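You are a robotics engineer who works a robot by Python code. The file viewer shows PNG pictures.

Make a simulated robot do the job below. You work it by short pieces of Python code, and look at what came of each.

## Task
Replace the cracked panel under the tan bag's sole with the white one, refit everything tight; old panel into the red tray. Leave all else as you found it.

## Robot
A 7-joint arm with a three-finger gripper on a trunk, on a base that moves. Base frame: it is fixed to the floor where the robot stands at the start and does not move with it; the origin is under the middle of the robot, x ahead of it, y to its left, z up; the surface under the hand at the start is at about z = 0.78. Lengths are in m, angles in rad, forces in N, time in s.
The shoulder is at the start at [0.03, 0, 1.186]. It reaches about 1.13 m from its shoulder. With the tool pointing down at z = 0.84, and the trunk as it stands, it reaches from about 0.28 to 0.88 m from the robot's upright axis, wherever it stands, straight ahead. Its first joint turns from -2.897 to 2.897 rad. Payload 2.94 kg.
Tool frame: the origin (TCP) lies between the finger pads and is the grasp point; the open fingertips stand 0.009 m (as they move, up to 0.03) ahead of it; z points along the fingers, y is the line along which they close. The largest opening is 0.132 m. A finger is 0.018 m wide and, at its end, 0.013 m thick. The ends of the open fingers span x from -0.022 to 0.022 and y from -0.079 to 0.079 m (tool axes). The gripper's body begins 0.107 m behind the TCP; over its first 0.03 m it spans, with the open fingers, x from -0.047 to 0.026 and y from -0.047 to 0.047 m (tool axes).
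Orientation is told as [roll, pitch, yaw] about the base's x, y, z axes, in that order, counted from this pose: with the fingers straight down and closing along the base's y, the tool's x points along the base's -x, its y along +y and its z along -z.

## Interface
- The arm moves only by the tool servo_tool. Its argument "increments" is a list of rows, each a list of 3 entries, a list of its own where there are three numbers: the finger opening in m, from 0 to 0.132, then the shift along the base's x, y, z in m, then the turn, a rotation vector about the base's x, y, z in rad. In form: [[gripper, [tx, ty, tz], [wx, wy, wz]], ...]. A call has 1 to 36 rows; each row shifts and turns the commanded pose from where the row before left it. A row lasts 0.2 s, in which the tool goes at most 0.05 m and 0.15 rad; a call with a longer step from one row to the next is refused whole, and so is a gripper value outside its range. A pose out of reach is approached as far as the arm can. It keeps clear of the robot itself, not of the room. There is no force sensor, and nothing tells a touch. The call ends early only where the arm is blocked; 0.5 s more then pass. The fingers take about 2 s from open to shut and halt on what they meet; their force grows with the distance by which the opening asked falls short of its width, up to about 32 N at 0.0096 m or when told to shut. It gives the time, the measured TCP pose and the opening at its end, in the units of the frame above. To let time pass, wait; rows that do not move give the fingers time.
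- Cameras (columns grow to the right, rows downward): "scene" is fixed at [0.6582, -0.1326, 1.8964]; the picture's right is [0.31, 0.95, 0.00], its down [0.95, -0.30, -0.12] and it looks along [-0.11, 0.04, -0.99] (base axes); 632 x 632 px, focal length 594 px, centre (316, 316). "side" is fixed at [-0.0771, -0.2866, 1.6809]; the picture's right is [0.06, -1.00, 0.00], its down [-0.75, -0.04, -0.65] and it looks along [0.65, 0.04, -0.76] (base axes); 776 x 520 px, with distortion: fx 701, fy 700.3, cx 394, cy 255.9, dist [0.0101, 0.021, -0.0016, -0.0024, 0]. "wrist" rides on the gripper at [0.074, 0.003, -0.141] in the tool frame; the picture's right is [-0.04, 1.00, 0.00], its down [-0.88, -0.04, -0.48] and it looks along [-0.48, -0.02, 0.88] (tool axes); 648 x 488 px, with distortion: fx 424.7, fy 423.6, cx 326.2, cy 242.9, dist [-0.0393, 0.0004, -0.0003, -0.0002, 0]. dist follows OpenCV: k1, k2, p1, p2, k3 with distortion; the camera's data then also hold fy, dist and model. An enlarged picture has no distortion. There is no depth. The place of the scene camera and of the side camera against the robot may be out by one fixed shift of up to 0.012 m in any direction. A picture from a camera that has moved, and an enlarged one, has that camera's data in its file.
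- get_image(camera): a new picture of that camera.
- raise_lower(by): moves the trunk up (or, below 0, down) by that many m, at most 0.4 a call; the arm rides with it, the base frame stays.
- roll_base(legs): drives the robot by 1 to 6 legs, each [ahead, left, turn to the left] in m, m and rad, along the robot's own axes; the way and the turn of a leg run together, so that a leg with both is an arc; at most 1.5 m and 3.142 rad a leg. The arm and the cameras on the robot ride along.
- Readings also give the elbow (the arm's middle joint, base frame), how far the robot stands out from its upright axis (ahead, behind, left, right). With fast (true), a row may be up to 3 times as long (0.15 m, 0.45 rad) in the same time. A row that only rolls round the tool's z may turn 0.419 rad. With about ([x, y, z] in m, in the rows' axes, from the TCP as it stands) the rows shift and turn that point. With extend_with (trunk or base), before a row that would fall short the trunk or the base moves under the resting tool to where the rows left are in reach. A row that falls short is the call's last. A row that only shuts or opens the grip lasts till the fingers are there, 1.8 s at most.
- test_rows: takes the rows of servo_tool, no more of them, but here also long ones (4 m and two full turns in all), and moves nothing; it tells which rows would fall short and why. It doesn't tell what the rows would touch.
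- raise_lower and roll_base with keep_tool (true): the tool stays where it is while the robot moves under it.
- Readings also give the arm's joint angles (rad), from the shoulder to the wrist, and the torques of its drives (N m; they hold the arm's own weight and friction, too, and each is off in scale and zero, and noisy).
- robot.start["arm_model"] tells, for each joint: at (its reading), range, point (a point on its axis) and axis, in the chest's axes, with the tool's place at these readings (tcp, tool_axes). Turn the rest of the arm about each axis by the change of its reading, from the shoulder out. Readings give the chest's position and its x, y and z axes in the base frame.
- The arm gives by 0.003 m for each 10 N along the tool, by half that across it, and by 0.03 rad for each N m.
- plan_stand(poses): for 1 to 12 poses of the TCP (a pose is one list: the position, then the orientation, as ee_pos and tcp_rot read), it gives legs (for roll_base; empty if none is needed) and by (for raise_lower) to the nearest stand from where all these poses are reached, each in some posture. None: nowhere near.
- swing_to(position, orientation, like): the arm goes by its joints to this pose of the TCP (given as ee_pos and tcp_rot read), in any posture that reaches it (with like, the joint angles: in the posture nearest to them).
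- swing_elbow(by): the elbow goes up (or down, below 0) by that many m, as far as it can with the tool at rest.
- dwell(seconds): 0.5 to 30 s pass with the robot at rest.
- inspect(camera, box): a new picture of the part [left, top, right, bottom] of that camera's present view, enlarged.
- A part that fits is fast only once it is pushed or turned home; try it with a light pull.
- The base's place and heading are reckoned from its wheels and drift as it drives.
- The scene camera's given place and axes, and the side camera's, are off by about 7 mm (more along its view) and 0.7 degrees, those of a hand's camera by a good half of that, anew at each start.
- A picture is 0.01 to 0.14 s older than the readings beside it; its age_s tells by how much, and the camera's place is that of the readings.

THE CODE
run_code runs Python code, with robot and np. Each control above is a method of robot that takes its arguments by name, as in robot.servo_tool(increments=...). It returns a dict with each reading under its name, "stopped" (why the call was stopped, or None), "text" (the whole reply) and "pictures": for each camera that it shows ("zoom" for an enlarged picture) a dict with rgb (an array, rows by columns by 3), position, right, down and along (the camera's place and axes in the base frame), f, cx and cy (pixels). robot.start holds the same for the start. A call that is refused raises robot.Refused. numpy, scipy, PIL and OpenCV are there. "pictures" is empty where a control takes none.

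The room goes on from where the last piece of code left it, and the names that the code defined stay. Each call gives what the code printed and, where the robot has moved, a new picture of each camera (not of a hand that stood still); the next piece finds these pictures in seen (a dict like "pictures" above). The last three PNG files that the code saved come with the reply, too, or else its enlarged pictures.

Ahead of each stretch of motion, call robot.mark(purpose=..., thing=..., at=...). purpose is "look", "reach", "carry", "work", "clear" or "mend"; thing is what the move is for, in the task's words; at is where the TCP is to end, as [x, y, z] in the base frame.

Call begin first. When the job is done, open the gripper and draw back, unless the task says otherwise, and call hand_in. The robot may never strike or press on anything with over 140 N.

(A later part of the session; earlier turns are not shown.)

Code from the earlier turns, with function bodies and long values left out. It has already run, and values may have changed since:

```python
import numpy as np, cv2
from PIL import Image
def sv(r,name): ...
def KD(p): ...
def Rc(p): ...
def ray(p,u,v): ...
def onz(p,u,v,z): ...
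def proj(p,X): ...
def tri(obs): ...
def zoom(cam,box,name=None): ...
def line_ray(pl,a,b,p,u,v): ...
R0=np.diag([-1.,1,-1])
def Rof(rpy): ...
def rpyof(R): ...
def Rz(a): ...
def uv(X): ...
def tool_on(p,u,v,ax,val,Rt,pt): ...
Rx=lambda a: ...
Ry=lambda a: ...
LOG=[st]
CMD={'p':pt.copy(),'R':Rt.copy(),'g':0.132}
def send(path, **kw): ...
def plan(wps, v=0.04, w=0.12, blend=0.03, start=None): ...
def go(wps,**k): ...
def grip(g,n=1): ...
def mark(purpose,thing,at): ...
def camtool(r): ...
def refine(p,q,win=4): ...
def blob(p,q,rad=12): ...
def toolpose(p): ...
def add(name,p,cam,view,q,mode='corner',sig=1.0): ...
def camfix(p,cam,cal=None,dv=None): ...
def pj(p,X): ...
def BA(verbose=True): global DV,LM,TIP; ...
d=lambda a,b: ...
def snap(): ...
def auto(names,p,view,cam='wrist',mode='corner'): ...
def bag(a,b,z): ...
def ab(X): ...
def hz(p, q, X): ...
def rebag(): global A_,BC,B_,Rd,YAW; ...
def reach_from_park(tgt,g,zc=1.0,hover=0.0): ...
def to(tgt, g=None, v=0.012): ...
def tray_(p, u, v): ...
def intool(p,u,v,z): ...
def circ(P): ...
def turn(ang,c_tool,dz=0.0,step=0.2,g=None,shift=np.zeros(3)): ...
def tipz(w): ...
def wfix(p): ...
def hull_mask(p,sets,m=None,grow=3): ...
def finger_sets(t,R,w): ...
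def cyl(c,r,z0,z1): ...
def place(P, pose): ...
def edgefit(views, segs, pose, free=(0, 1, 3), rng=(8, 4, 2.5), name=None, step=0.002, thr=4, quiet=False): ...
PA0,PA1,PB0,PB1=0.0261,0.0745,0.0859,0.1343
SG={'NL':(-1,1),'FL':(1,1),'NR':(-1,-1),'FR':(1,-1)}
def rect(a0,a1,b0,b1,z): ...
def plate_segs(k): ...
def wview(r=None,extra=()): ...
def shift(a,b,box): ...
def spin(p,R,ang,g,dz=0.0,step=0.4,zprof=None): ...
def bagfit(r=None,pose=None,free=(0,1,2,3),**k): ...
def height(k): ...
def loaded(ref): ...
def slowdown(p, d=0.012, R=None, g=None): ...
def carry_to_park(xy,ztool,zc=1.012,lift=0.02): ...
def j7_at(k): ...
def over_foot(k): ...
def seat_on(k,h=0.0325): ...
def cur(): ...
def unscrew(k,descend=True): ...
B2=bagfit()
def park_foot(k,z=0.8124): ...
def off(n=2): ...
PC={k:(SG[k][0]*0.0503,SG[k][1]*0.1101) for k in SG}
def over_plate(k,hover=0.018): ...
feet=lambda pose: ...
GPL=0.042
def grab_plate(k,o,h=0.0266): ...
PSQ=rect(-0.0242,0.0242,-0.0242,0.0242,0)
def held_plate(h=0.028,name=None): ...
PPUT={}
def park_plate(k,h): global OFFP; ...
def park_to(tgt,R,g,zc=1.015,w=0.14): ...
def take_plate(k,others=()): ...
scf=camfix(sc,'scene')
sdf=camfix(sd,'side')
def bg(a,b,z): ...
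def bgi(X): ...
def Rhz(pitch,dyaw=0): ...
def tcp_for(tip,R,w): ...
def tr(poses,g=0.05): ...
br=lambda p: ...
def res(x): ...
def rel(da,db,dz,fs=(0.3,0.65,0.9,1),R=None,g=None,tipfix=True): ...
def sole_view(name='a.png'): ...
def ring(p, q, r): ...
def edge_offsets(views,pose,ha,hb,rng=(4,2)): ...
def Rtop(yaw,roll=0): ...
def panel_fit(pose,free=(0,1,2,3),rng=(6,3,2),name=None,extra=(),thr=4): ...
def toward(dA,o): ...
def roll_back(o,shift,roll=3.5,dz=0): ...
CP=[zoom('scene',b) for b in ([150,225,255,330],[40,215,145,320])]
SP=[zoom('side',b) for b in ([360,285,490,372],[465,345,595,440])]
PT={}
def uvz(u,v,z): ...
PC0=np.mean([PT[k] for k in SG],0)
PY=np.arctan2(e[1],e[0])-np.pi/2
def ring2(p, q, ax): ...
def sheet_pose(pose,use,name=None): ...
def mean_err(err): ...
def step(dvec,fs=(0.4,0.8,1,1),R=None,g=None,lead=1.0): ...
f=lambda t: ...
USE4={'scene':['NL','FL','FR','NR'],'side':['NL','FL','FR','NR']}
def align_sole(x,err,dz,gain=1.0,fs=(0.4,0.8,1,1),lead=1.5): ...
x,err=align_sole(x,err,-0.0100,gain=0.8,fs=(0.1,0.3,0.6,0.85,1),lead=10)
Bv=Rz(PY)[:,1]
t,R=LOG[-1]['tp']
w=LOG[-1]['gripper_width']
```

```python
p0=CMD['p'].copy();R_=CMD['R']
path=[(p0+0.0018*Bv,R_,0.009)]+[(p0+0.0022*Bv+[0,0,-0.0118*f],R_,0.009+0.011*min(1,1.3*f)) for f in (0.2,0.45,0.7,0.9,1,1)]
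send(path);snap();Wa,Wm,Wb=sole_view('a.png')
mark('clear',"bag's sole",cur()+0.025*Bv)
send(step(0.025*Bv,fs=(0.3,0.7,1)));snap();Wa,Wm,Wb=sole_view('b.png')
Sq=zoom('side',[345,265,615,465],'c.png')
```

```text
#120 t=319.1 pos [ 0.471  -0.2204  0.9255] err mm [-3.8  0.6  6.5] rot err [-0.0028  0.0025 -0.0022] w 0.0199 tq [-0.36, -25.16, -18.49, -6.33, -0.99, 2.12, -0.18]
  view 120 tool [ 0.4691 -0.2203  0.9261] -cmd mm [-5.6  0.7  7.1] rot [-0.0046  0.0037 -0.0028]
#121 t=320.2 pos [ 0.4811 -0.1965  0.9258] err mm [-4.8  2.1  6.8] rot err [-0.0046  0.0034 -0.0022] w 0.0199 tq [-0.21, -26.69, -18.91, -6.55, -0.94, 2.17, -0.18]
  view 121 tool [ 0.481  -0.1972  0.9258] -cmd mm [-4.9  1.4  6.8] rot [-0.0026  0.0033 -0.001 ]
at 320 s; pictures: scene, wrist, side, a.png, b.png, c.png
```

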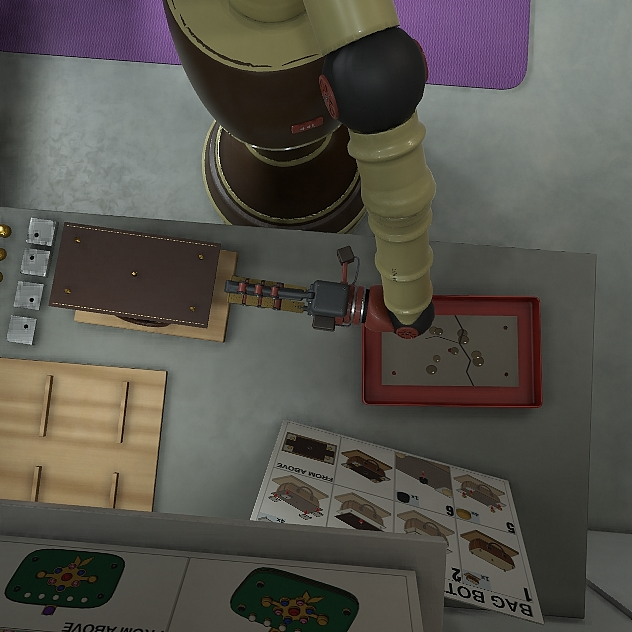

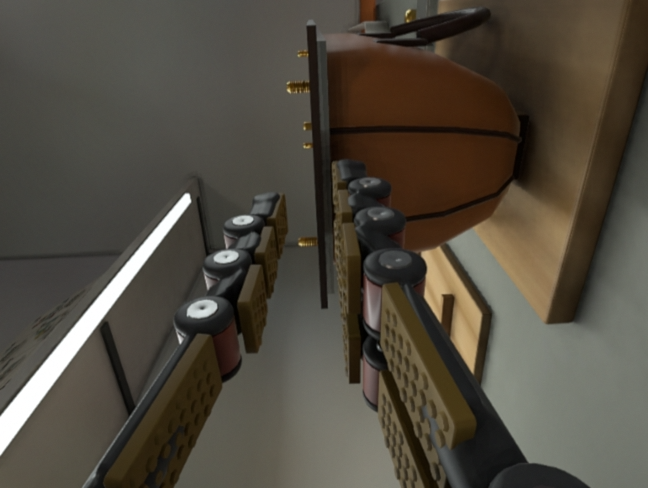

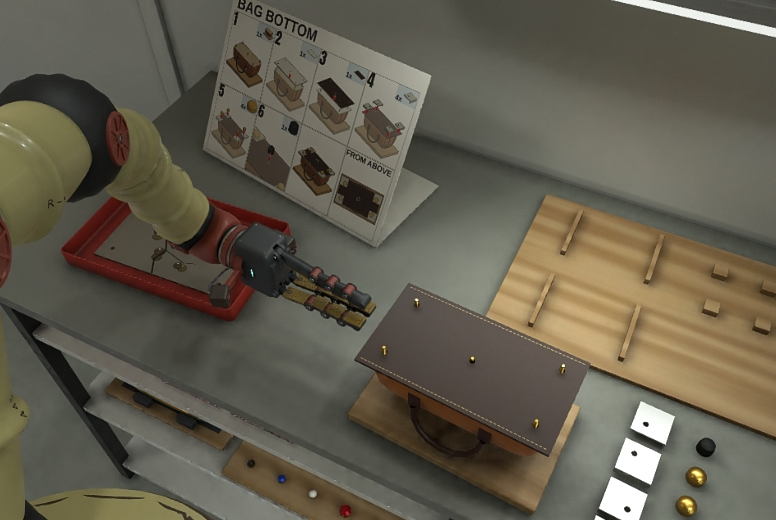

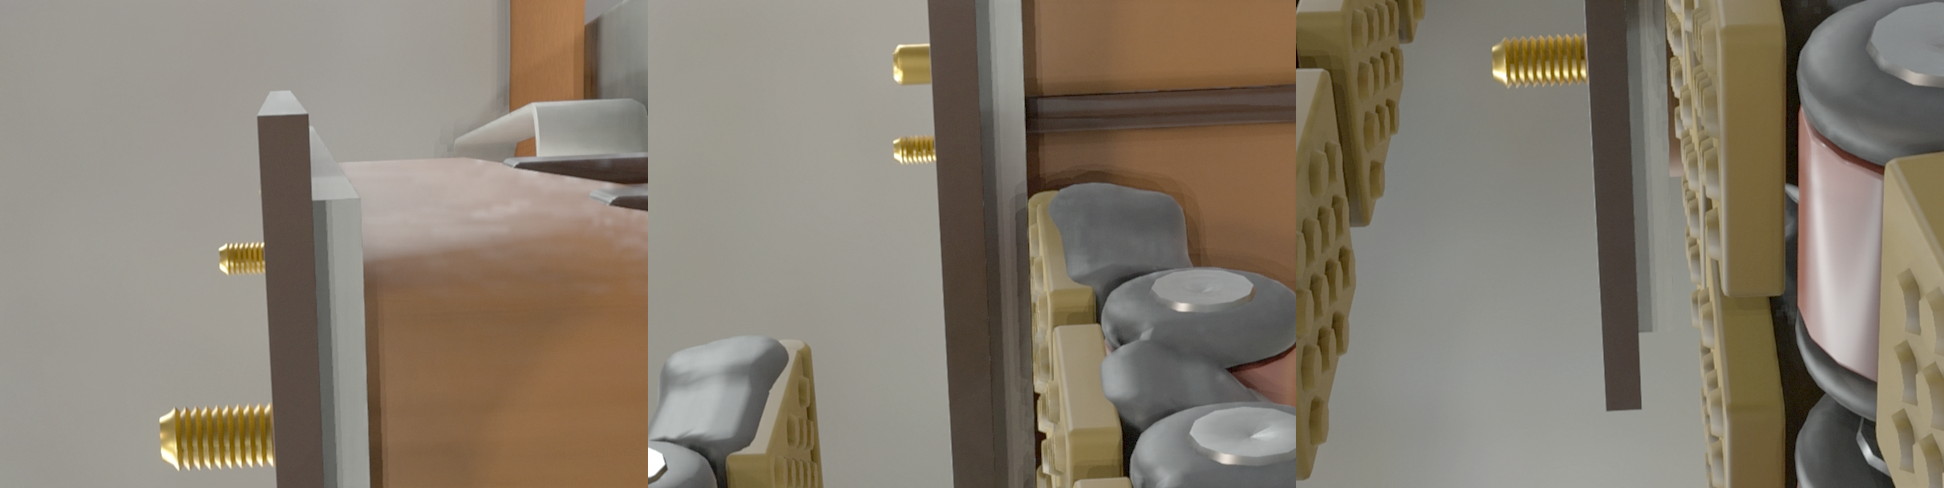

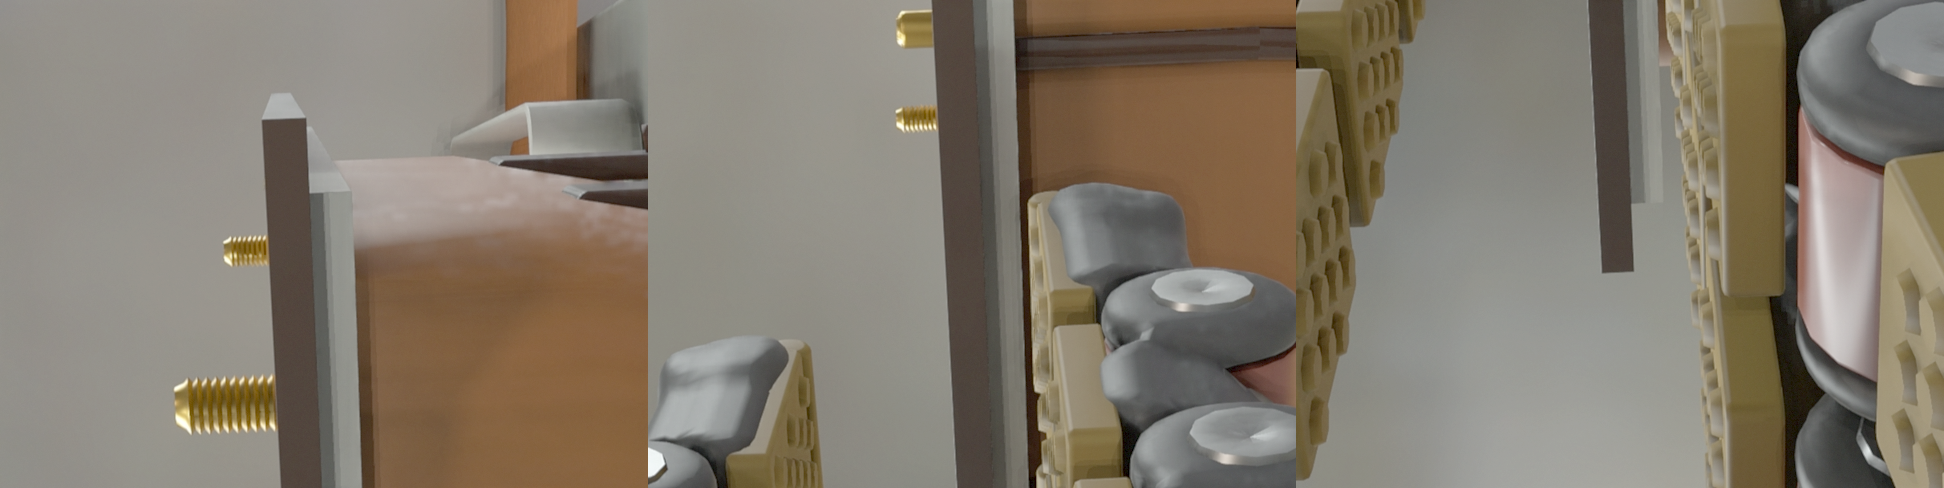

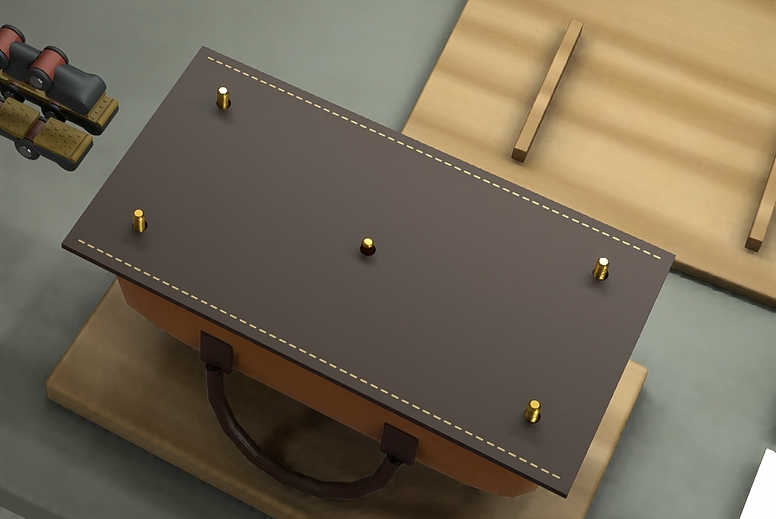

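```python
def pin_tops(name=None):
    out={};tiles=[]
    for k in ('NL','FL','FR','NR','C'):
        obs=[]
        for cam,base in (('scene',scf),('side',sdf)):
            X=PT[k];u=pj(base,X)[0];hw=(52,52) if cam=='scene' else (64,43)
            x0=int(np.clip(u[0]-hw[0],0,base['rgb'].shape[1]-2*hw[0]));y0=int(np.clip(u[1]-hw[1],0,base['rgb'].shape[0]-2*hw[1]))
            z=camfix(zoom(cam,[x0,y0,x0+2*hw[0],y0+2*hw[1]]),cam);c=pj(z,X)[0]
            im=np.ascontiguousarray(z['rgb'][int(c[1])-30:int(c[1])+40,int(c[0])-30:int(c[0])+40]);im=cv2.resize(im,None,fx=4,fy=4,interpolation=cv2.INTER_CUBIC)
            ax=np.c_[pj(z,X+[0.0021,0,0])[0]-c,pj(z,X+[0,0.0021,0])[0]-c]
            for a in np.linspace(0,6.28,16): v=(np.array([30,30])+c-np.floor(c)+ax@[np.cos(a),np.sin(a)])*4;cv2.circle(im,(int(v[0]),int(v[1])),1,(0,255,0),-1)
            obs.append(im)
        tiles.append(np.vstack(obs))
    Image.fromarray(np.hstack(tiles)).save(name)
pin_tops('a.png')
def box_segs(p,pose,ha,hb,tk):
    c=Rz(-pose[3])@(np.array(p['position'])-np.array(pose[:3]));z=lambda out:-tk if out else 0
    return [((-ha,-hb,z(c[0]<-ha)),(-ha,hb,z(c[0]<-ha))),((ha,-hb,z(c[0]>ha)),(ha,hb,z(c[0]>ha))),((-ha,-hb,z(c[1]<-hb)),(ha,-hb,z(c[1]<-hb))),((-ha,hb,z(c[1]>hb)),(ha,hb,z(c[1]>hb)))]
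Cq=zoom('scene',[40,200,240,345],'b.png');q=camfix(Cq,'scene')
SO=np.array([PC0[0]+0.0004,PC0[1],0.9225,PY])
SO=edgefit([(q,None)],box_segs(q,SO,0.0707,0.1305,0.004),SO,free=(0,1,3),rng=(4,2),name='c.png')
for sg,ax in zip(box_segs(q,SO,0.0707,0.1305,0.004),(0,0,1,1)):
    o=edgefit([(q,None)],[sg],SO,free=(ax,),rng=(3,2),quiet=True);print(ax,round((sg[0][ax]+(Rz(-SO[3])@(o[:3]-SO[:3]))[ax])*1e3,2))
print(Rz(-PY)@(SO[:3]-PC0))
print('base corner shift',shift(CP[0],zoom('scene',[150,225,255,330]),(470,140,560,230)),shift(SP[1],zoom('side',[465,345,595,440]),(620,320,690,400)))
```

```text
fit [ 0.3979 -0.3599  0.9225] deg [-26.65] n 373 inl 261 med 0.47
0 -71.1
0 70.84
1 -130.58
1 131.03
[ 0.0005 -0.0008 -0.0113]
base corner shift (array([ 1.55, -0.44]), 0.964) (array([0.18, 0.28]), 0.995)
at 320 s; pictures: a.png, b.png, c.png
```

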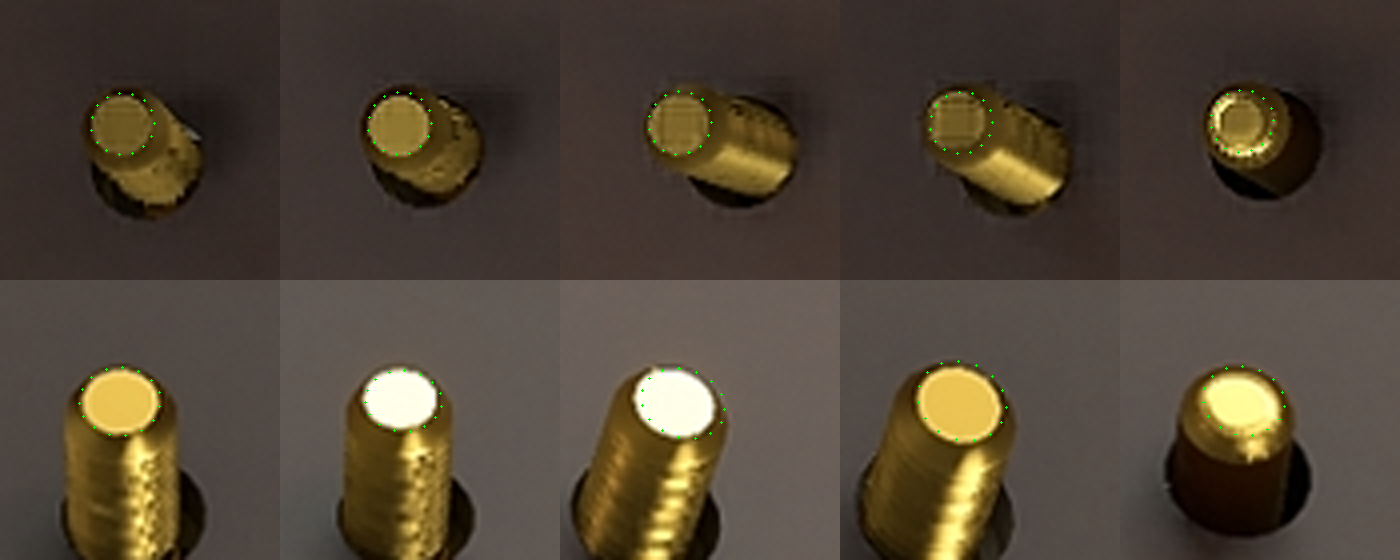

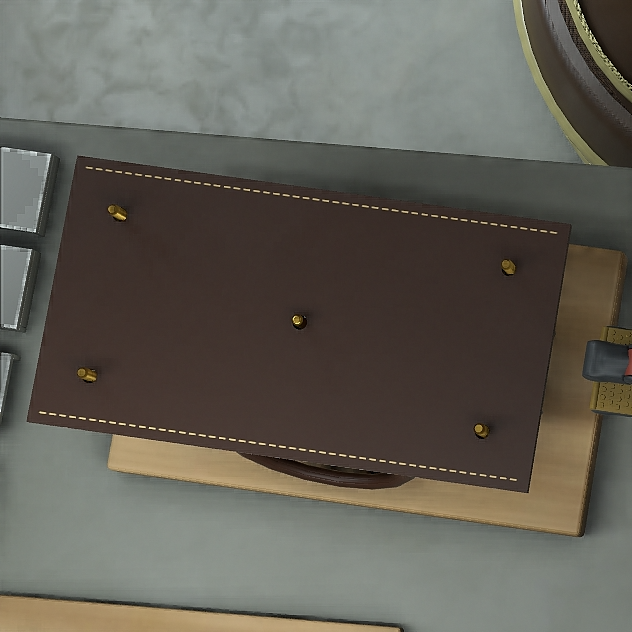

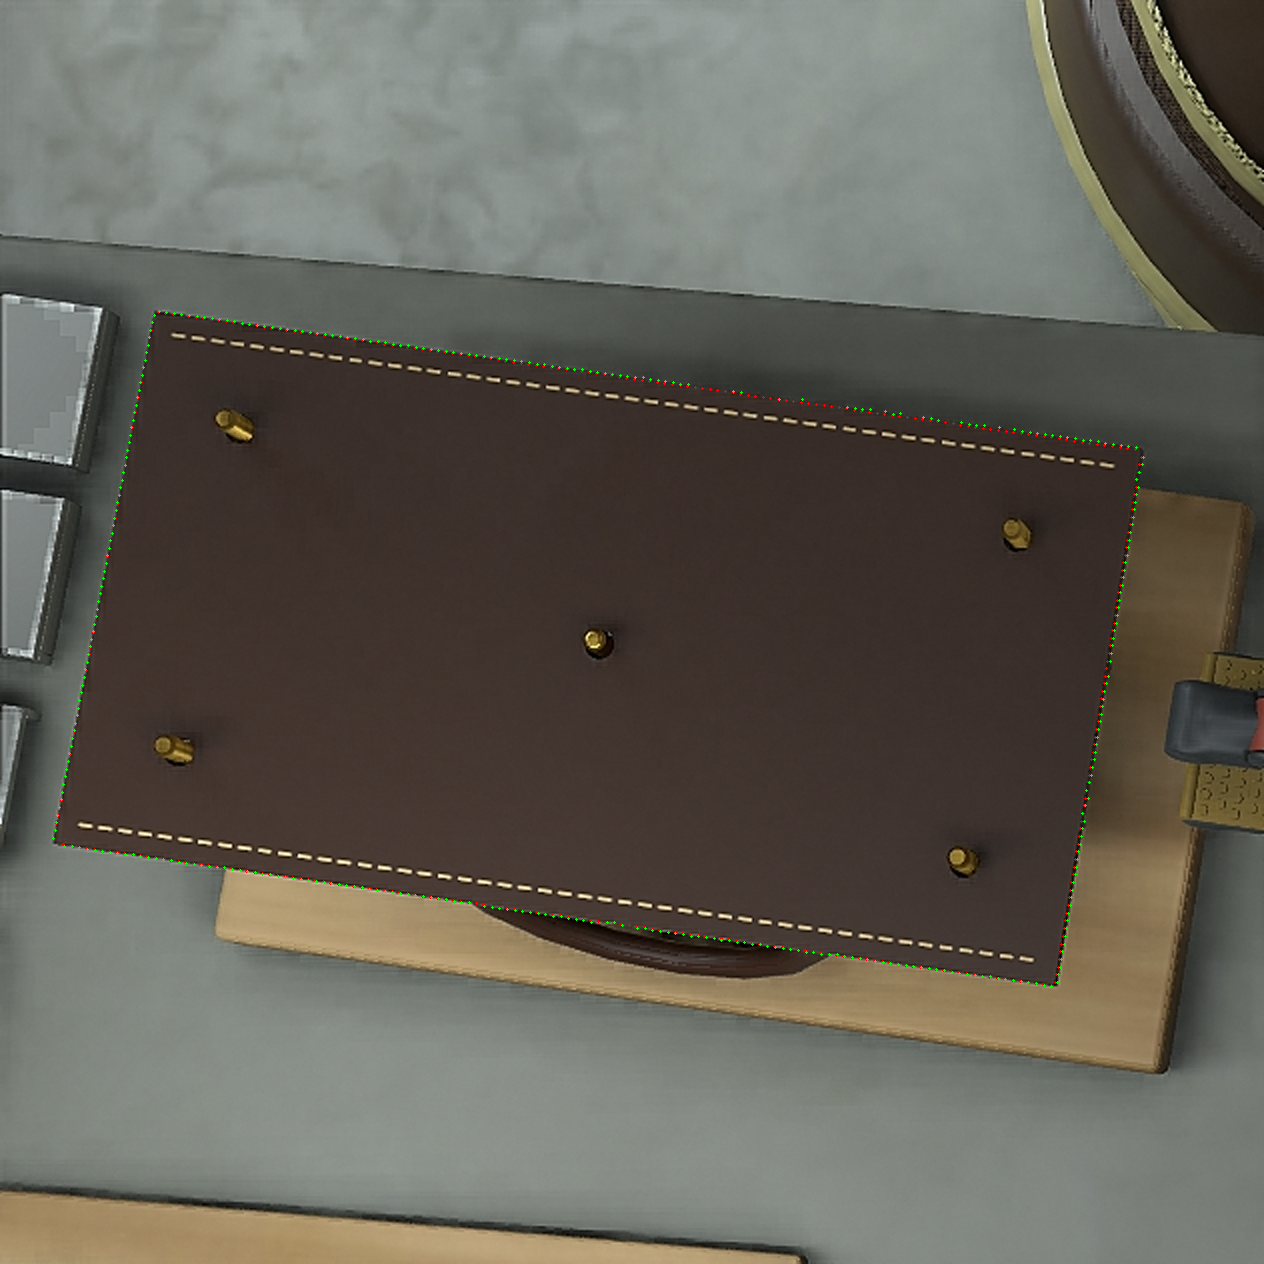

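```python
B2[:]=[PC0[0],PC0[1],0.9254,PY];Rd=Rz(PY)@R0
SOFF=np.array([0.0004,-0.0006]);SOLE_POSE=np.r_[place((*SOFF,0),B2)[0][:2],0.9225,np.radians(-26.62)]
def table_plate(k):
    o=PPUT[k].copy();o[2]=0.7912
    o=edgefit([wview()],PSQ,o[:4],free=(0,1,2,3),rng=(8,4,2),step=0.001);print('  rel',np.round((o[:3]-cur())*1e3,1));return o
def pick_plate(k):
    o=table_plate(k);t=o[:3].copy();t[2]=0.5*(o[2]+0.7912)+0.0272
    assert np.linalg.norm((t-cur())[:2])<0.007 and abs(o[2]-0.7912)<0.003
    dy=o[3]-rpyof(LOG[-1]['tp'][1])[2]
    send(step(t-cur(),R=Rz(dy)@CMD['R'],g=0.057,fs=(0.35,0.7,0.9,1),lead=1.6));grip(GPL);snap()
    assert 0.046<LOG[-1]['gripper_width']<0.051
    return held_plate()
def hover_park_plate(k): return np.r_[PPUT[k][:2],0.7912+0.0272+0.016]
of=np.array([-0.0035,0,0.006]);p=CMD['p'].copy();tgt=hover_park_plate('NL')
mark('reach','corner plate',tgt-[0,0,0.016])
wps=[(p+0.015*Bv+[0,0,0.04],None,0.022),(bg(0,0.14,1.02)-of,Rz(PY)@Rx(-1.2)@R0,0.03),(bg(-0.05,-0.15,1.03)-of,Rz(PY)@Rx(-0.15)@R0,0.05),(tgt-of+[0,0,0.15],Rd,0.06),(tgt-of,Rd,0.06)]
path=plan(wps,v=0.04,w=0.12,blend=0.025);send(path);snap()
o,t=pick_plate('NL');zoom('wrist',[200,110,440,290],'a.png');
```

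```text
#122 t=325.3 pos [ 0.2288 -0.5357  0.8346] err mm [-4.7 -0.7  6.2] rot err [-0.0036  0.004  -0.0019] w 0.0598 tq [-0.76, -25.0, -22.94, -9.24, -0.08, -0.02, -0.19]
  view 122 tool [ 0.2301 -0.5347  0.8333] -cmd mm [-3.3  0.3  4.9] rot [-0.0047  0.0021 -0.0033]
  fit [ 0.2304 -0.5347  0.7905] deg [-27.07] n 192 inl 192 med 0.08
  rel [  0.3  -0.  -42.9]
#123 t=326.4 pos [ 0.2281 -0.5353  0.8199] err mm [-5.6 -0.3  6.8] rot err [-0.0027  0.0058  0.0063] w 0.0569 tq [-0.28, -25.0, -22.68, -9.22, 0.12, 0.0, -0.24]
#124 t=327.4 pos [ 0.229  -0.5345  0.821 ] err mm [-4.7  0.5  7.9] rot err [-0.0009  0.0049  0.0063] w 0.0418 tq [-0.35, -22.18, -21.48, -9.2, 0.07, -0.06, -0.2]
  view 124 tool [ 0.2297 -0.5353  0.8222] -cmd mm [-4.  -0.3  9. ] rot [-0.0002  0.0024  0.0036]
Traceback (most recent call last):
  File "code78", line 19, in <module>
    o,t=pick_plate('NL');zoom('wrist',[200,110,440,290],'a.png');
        ~~~~~~~~~~^^^^^^
  File "code78", line 12, in pick_plate
    assert 0.046<LOG[-1]['gripper_width']<0.051
           ^^^^^^^^^^^^^^^^^^^^^^^^^^^^^^^^^^^^
AssertionError
at 327 s; pictures: scene, wrist, side
```

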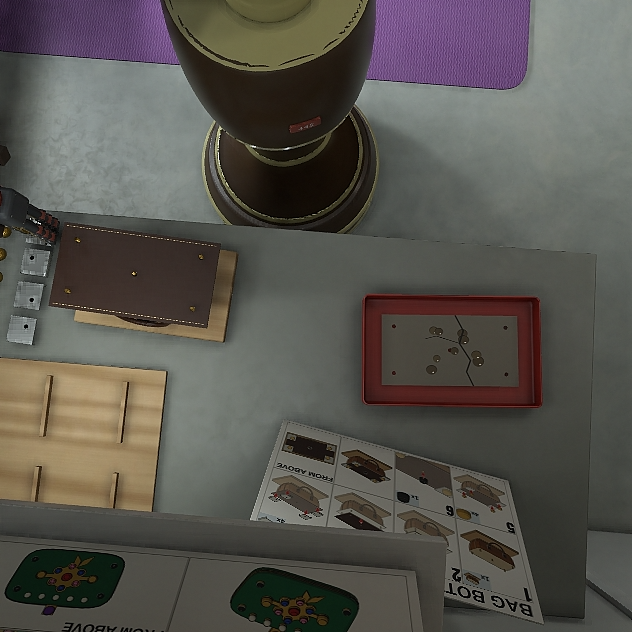

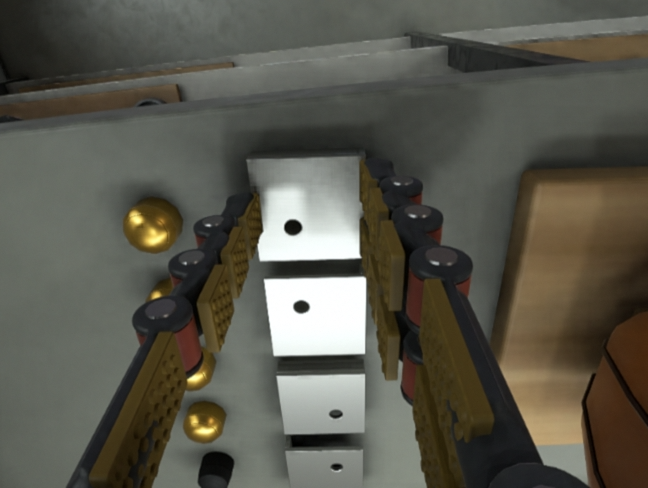

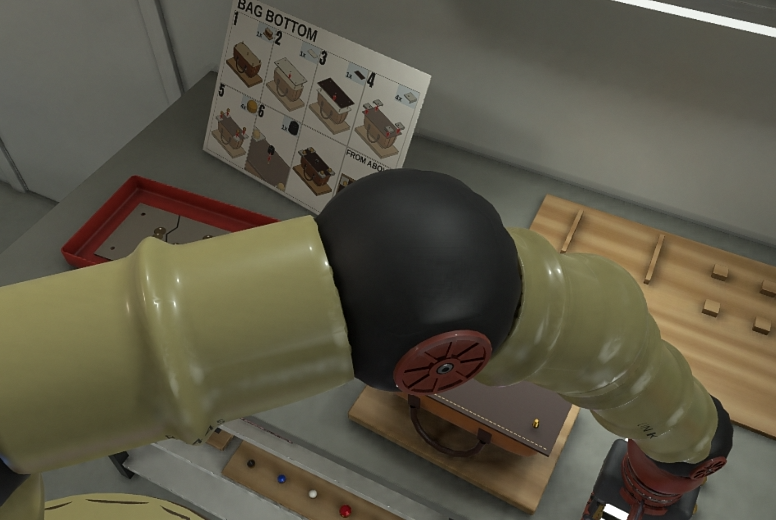

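```python
mark('mend','corner plate',cur()-[0,0,0.005])
grip(0.058);snap();zoom('wrist',[200,110,440,290],'a.png')
o=table_plate('NL');o6=edgefit([wview()],PSQ,[*o,0,0],free=(0,1,2,3,4,5),rng=(3,2),step=0.001)
```

```text
#125 t=328.4 pos [ 0.2301 -0.5351  0.8185] err mm [-3.6 -0.1  5.4] rot err [0.0009 0.004  0.0053] w 0.0579 tq [-0.96, -24.65, -22.48, -8.87, -0.08, 0.0, -0.16]
  view 125 tool [ 0.2304 -0.5358  0.8196] -cmd mm [-3.4 -0.8  6.5] rot [0.0015 0.0033 0.0051]
  fit [ 0.2339 -0.5335  0.7914] deg [-24.84] n 161 inl 161 med 0.07
  rel [  3.5   2.3 -28.3]
  fit [ 0.2339 -0.5335  0.7913] deg [-24.97  -0.7    0.11] n 161 inl 161 med 0.07
at 328 s; pictures: scene, wrist, side, a.png
```

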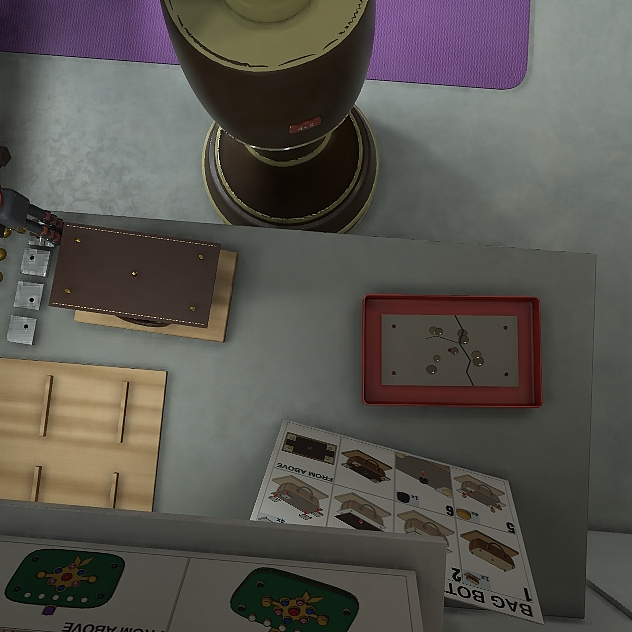

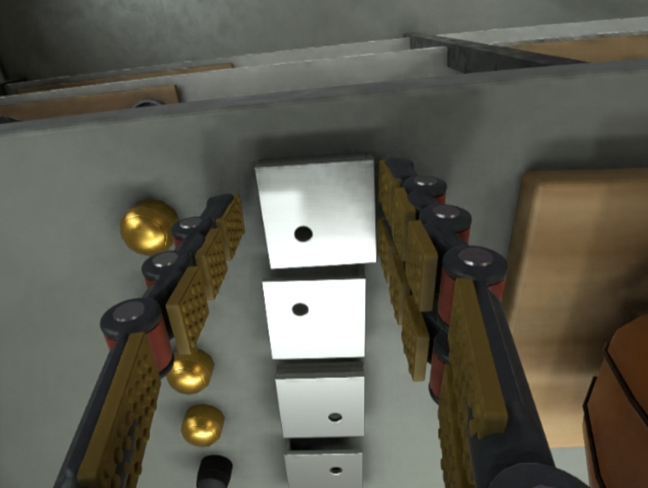

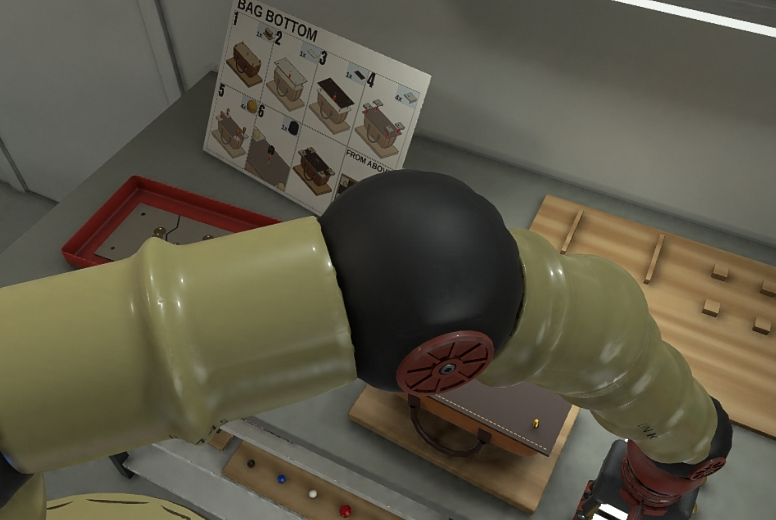

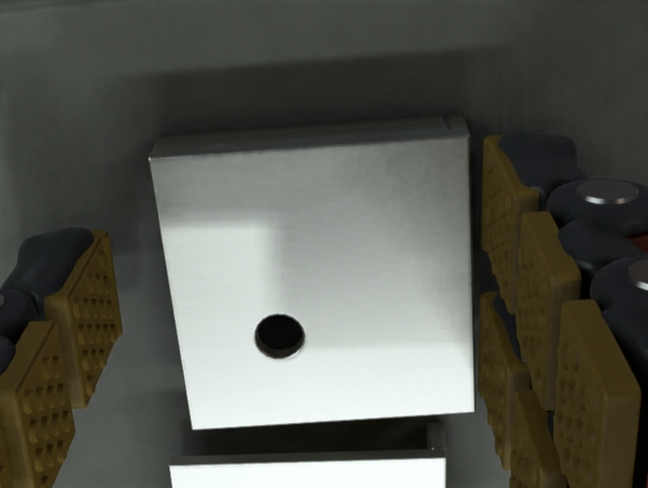

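```python
HP=0.0256
def pick_plate(k,fs=(0.35,0.7,0.9,1)):
    o=table_plate(k);t=o[:3].copy();t[2]=o[2]+HP
    assert np.linalg.norm((t-cur())[:2])<0.007 and abs(o[2]-0.7912)<0.003
    dy=o[3]-rpyof(LOG[-1]['tp'][1])[2]
    send(step(t-cur(),R=Rz(dy)@CMD['R'],g=0.057,fs=fs,lead=1.6));snap()
    o=edgefit([wview()],PSQ,o,free=(0,1,2,3),rng=(6,3,2),step=0.001);h=cur()[2]-o[2];print('  h',h)
    if h>0.0268: send(step([0,0,HP-h],fs=(1,)))
    grip(GPL);snap()
    assert 0.046<LOG[-1]['gripper_width']<0.051
    return held_plate(HP)
def sole_rel(extra_h,name=None,others=(),rng=(6,3,2)):
    t,R=LOG[-1]['tp'];c=t+R@[0,0,extra_h];p=wfix(LOG[-1]['pictures']['wrist'])
    ex=[[c+R@np.array([x,y,z]) for x in (-.0265,.0265) for y in (-.0265,.0265) for z in (0,.012)]]
    for k in others: ex.append(list(place([(SG[k][0]*a,SG[k][1]*b,z) for a in (PA0-.002,PA1+.003) for b in (PB0-.002,PB1+.003) for z in (0,-0.012)],B2)))
    return edgefit([wview(None,ex)],box_segs(p,SOLE_POSE,0.0710,0.1308,0.004),SOLE_POSE,free=(0,1,2,3),rng=rng,name=name)
def plate_goal(k,so):
    sg=np.array(SG[k]);c=np.array(PC[k])-SOFF+0.6*SOFF+0.0004*sg     # in the sole's frame
    return place((*c,0.003),so)[0]
def carry_plate(k,o,t,hover=0.0165):
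    of=off()+[-0.0005,0,0.001];goal=plate_goal(k,SOLE_POSE);dy=SOLE_POSE[3]-o[3];R1=Rz(dy)@CMD['R']
    tgt=goal-Rz(dy)@(o[:3]-t)+[0,0,hover];mark('carry','corner plate',tgt-[0,0,hover])
    p=CMD['p'].copy();u=(tgt-of-p)*[1,1,0];u/=np.linalg.norm(u);zc=1.005-of[2]
    wps=[(p+[0,0,0.06],None,GPL),(np.r_[(p+0.012*u)[:2],zc-0.03],None,GPL),(np.r_[(p+0.05*u)[:2],zc],R1,GPL),(np.r_[(tgt-of)[:2],zc],R1,GPL),(tgt-of,R1,GPL)]
    path=plan(wps,v=0.04,blend=0.02);path.append(path[-1]);send(path);snap()
def plate_err(k,others,name=None):
    o,t=held_plate(HP);so=sole_rel(t[2]-o[2],name,others);e=o[:3]-plate_goal(k,so)
    print('  plate err (a,b,z) mm',np.round(Rz(-PY)@e*1e3,2),'dyaw',round(np.degrees(o[3]-so[3]),2));return e,o[3]-so[3]
o,t=pick_plate('NL',fs=(0.6,1))
carry_plate('NL',o,t);e,dy=plate_err('NL',(),'a.png');zoom('wrist',[200,110,440,290],'b.png');
```

```text
fit [ 0.2339 -0.5335  0.7914] deg [-24.84] n 161 inl 161 med 0.07
  rel [  3.5   2.3 -28.3]
#126 t=329.5 pos [ 0.2324 -0.5321  0.8173] err mm [-4.9  0.6  6.9] rot err [-0.0004 -0.0009 -0.0003] w 0.0566 tq [-1.27, -25.64, -22.99, -8.96, 0.01, 0.16, -0.17]
  view 126 tool [ 0.2322 -0.5316  0.8169] -cmd mm [-5.1  1.1  6.5] rot [-0.0008 -0.0009  0.0008]
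  fit [ 0.233  -0.5324  0.7915] deg [-24.54] n 192 inl 192 med 0.08
  h 0.025419060185477238
#127 t=330.3 pos [ 0.2327 -0.534   0.8165] err mm [-4.6 -1.3  6.1] rot err [ 0.0004  0.0009 -0.0003] w 0.0488 tq [-0.84, -25.07, -22.01, -9.02, -0.02, -0.03, -0.22]
  view 127 tool [ 0.2327 -0.5318  0.8169] -cmd mm [-4.6  1.   6.4] rot [0.0033 0.0002 0.0001]
  fit [ 0.2334 -0.5321  0.7908] deg [-25.07   0.     0.  ] n 192 inl 187 med 0.11
  plate-tool mm [  0.7  -0.3 -26. ] dyaw 0.06
#128 t=334.0 pos [ 0.4008 -0.239   0.9679] err mm [-5.8 -0.5  7.3] rot err [-0.0009  0.0005 -0.0022] w 0.0488 tq [-1.16, -14.12, -21.59, -10.32, -0.03, 0.11, -0.18]
  view 128 tool [ 0.4011 -0.2387  0.9668] -cmd mm [-5.6 -0.2  6.2] rot [ 0.0002  0.0009 -0.0024]
  fit [ 0.4019 -0.2393  0.9405] deg [-26.68   0.     0.  ] n 192 inl 192 med 0.13
  plate-tool mm [  0.8  -0.6 -26.3] dyaw 0.14
  fit [ 0.3986 -0.3602  0.9213] deg [-26.52] n 136 inl 134 med 0.06
  plate err (a,b,z) mm [-0.19 -1.13 16.22] dyaw -0.15
at 334 s; pictures: scene, wrist, side, a.png, b.png
```

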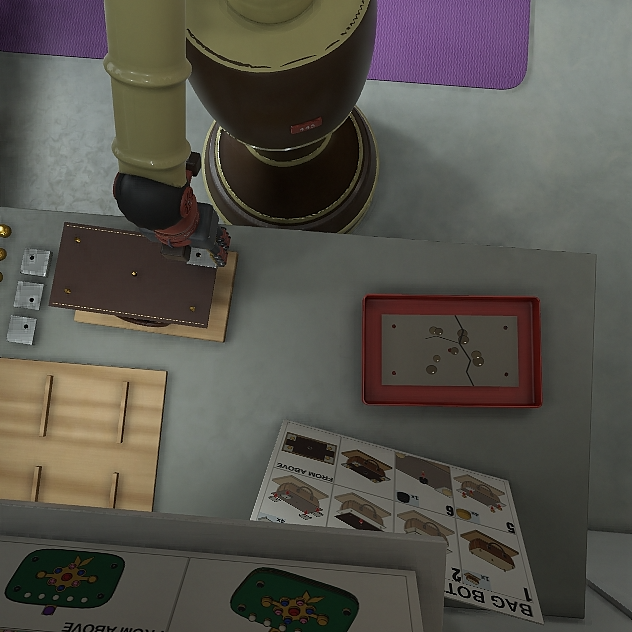

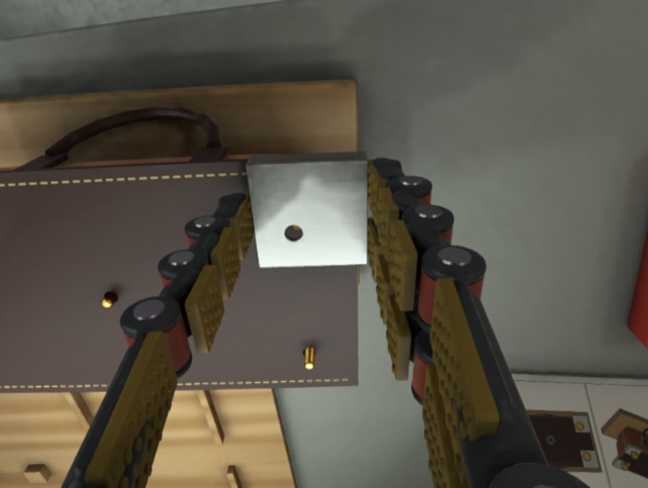

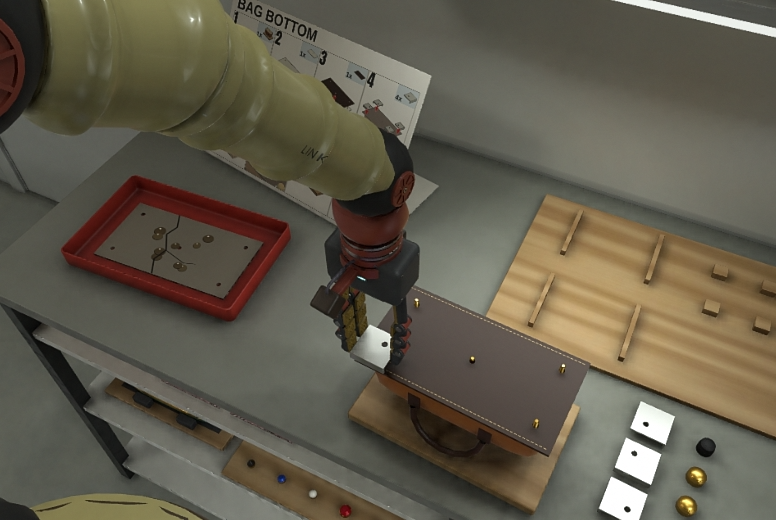

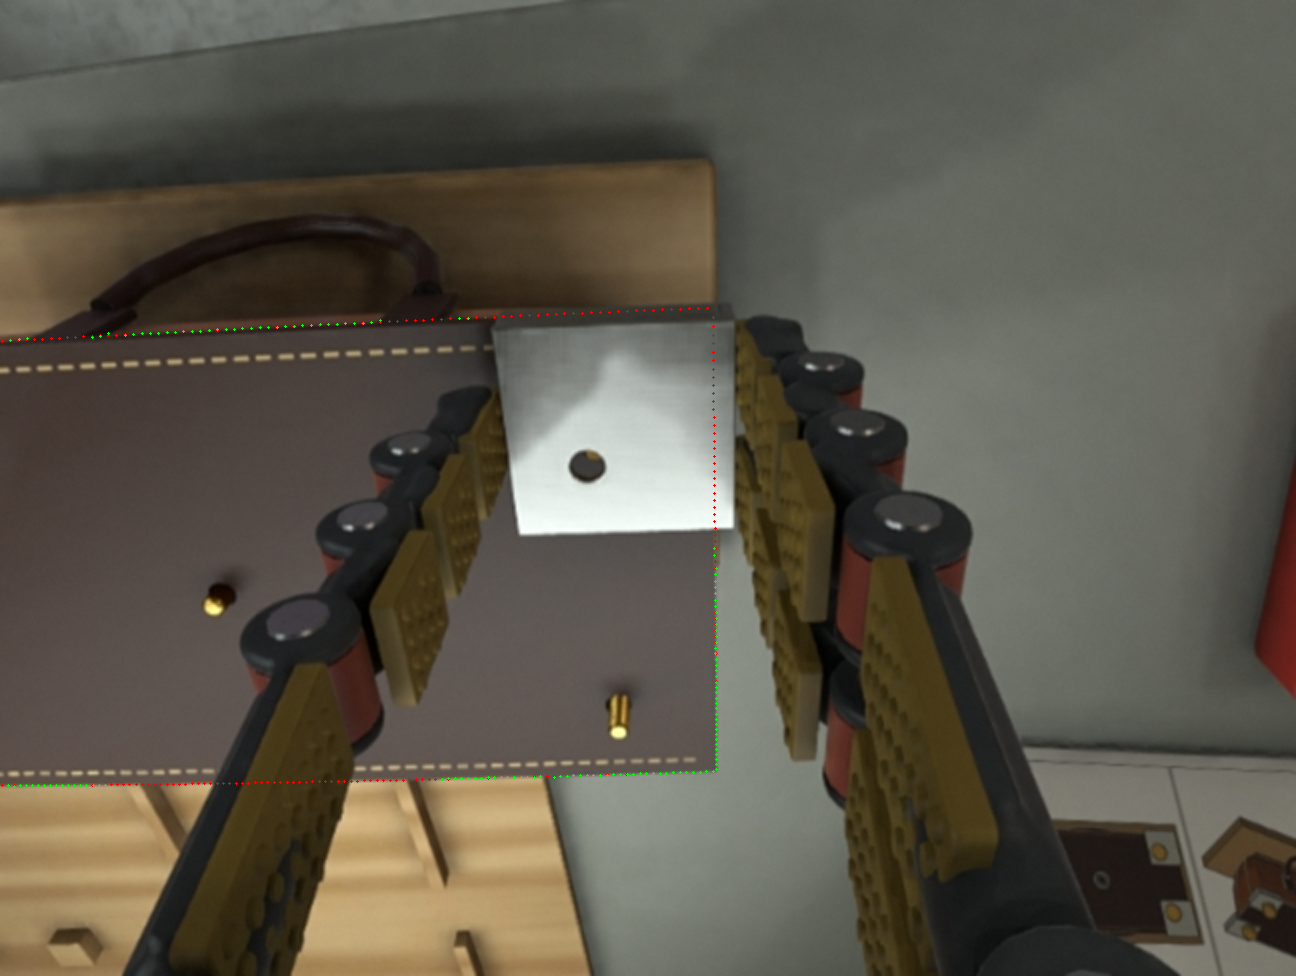

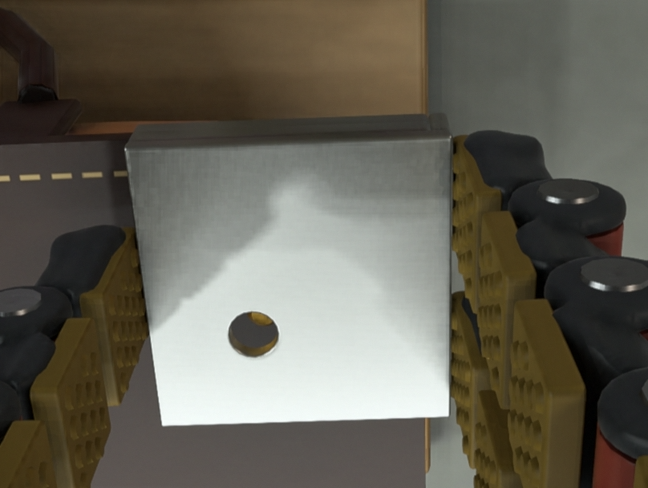

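```python
def plate_step(e,dy,zto,fs,lead,gain=0.9):
    send(step([-gain*e[0],-gain*e[1],zto-e[2]],R=Rz(-gain*dy)@CMD['R'],fs=fs,lead=lead));snap()
plate_step(e,dy,0.0100,(0.15,0.5,0.85,1),7);e,dy=plate_err('NL',());zoom('wrist',[200,110,440,290],'a.png')
assert np.linalg.norm(e[:2])<0.0013
plate_step(e,dy,0.0008,(0.05,0.3,0.65,0.9,1),20);e,dy=plate_err('NL',());zoom('wrist',[200,110,440,290],'b.png');zoom('side',[330,300,450,400],'c.png');
```

```text
#129 t=335.1 pos [ 0.4031 -0.2363  0.9601] err mm [-4.1  1.4  5.7] rot err [ 0.      0.0022 -0.0047] w 0.0488 tq [-0.81, -15.22, -21.61, -10.04, 0.04, 0.01, -0.21]
  view 129 tool [ 0.4029 -0.2363  0.9611] -cmd mm [-4.4  1.4  6.7] rot [ 0.0013 -0.0002 -0.0053]
  fit [ 0.4037 -0.2369  0.9348] deg [-26.69   0.     0.  ] n 192 inl 192 med 0.12
  plate-tool mm [  0.8  -0.5 -26.3] dyaw 0.16
  fit [ 0.3985 -0.3585  0.9225] deg [-26.65] n 136 inl 134 med 0.08
  plate err (a,b,z) mm [0.94 0.34 9.26] dyaw -0.04
#130 t=336.3 pos [ 0.4027 -0.2364  0.9535] err mm [-3.7  1.2  7.6] rot err [0.0009 0.0018 0.0027] w 0.0488 tq [-1.23, -14.53, -21.49, -9.51, 0.08, -0.04, -0.18]
  view 130 tool [ 0.4017 -0.2364  0.9528] -cmd mm [-4.6  1.2  6.9] rot [0.0009 0.0012 0.0031]
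  fit [ 0.4025 -0.2369  0.9265] deg [-26.18   0.     0.  ] n 192 inl 192 med 0.14
  plate-tool mm [  0.8  -0.6 -26.3] dyaw 0.15
  fit [ 0.399  -0.3598  0.922 ] deg [-26.58] n 138 inl 136 med 0.08
  plate err (a,b,z) mm [-0.93  0.75  1.51] dyaw 0.4
at 336 s; pictures: scene, wrist, side, a.png, b.png, c.png
```

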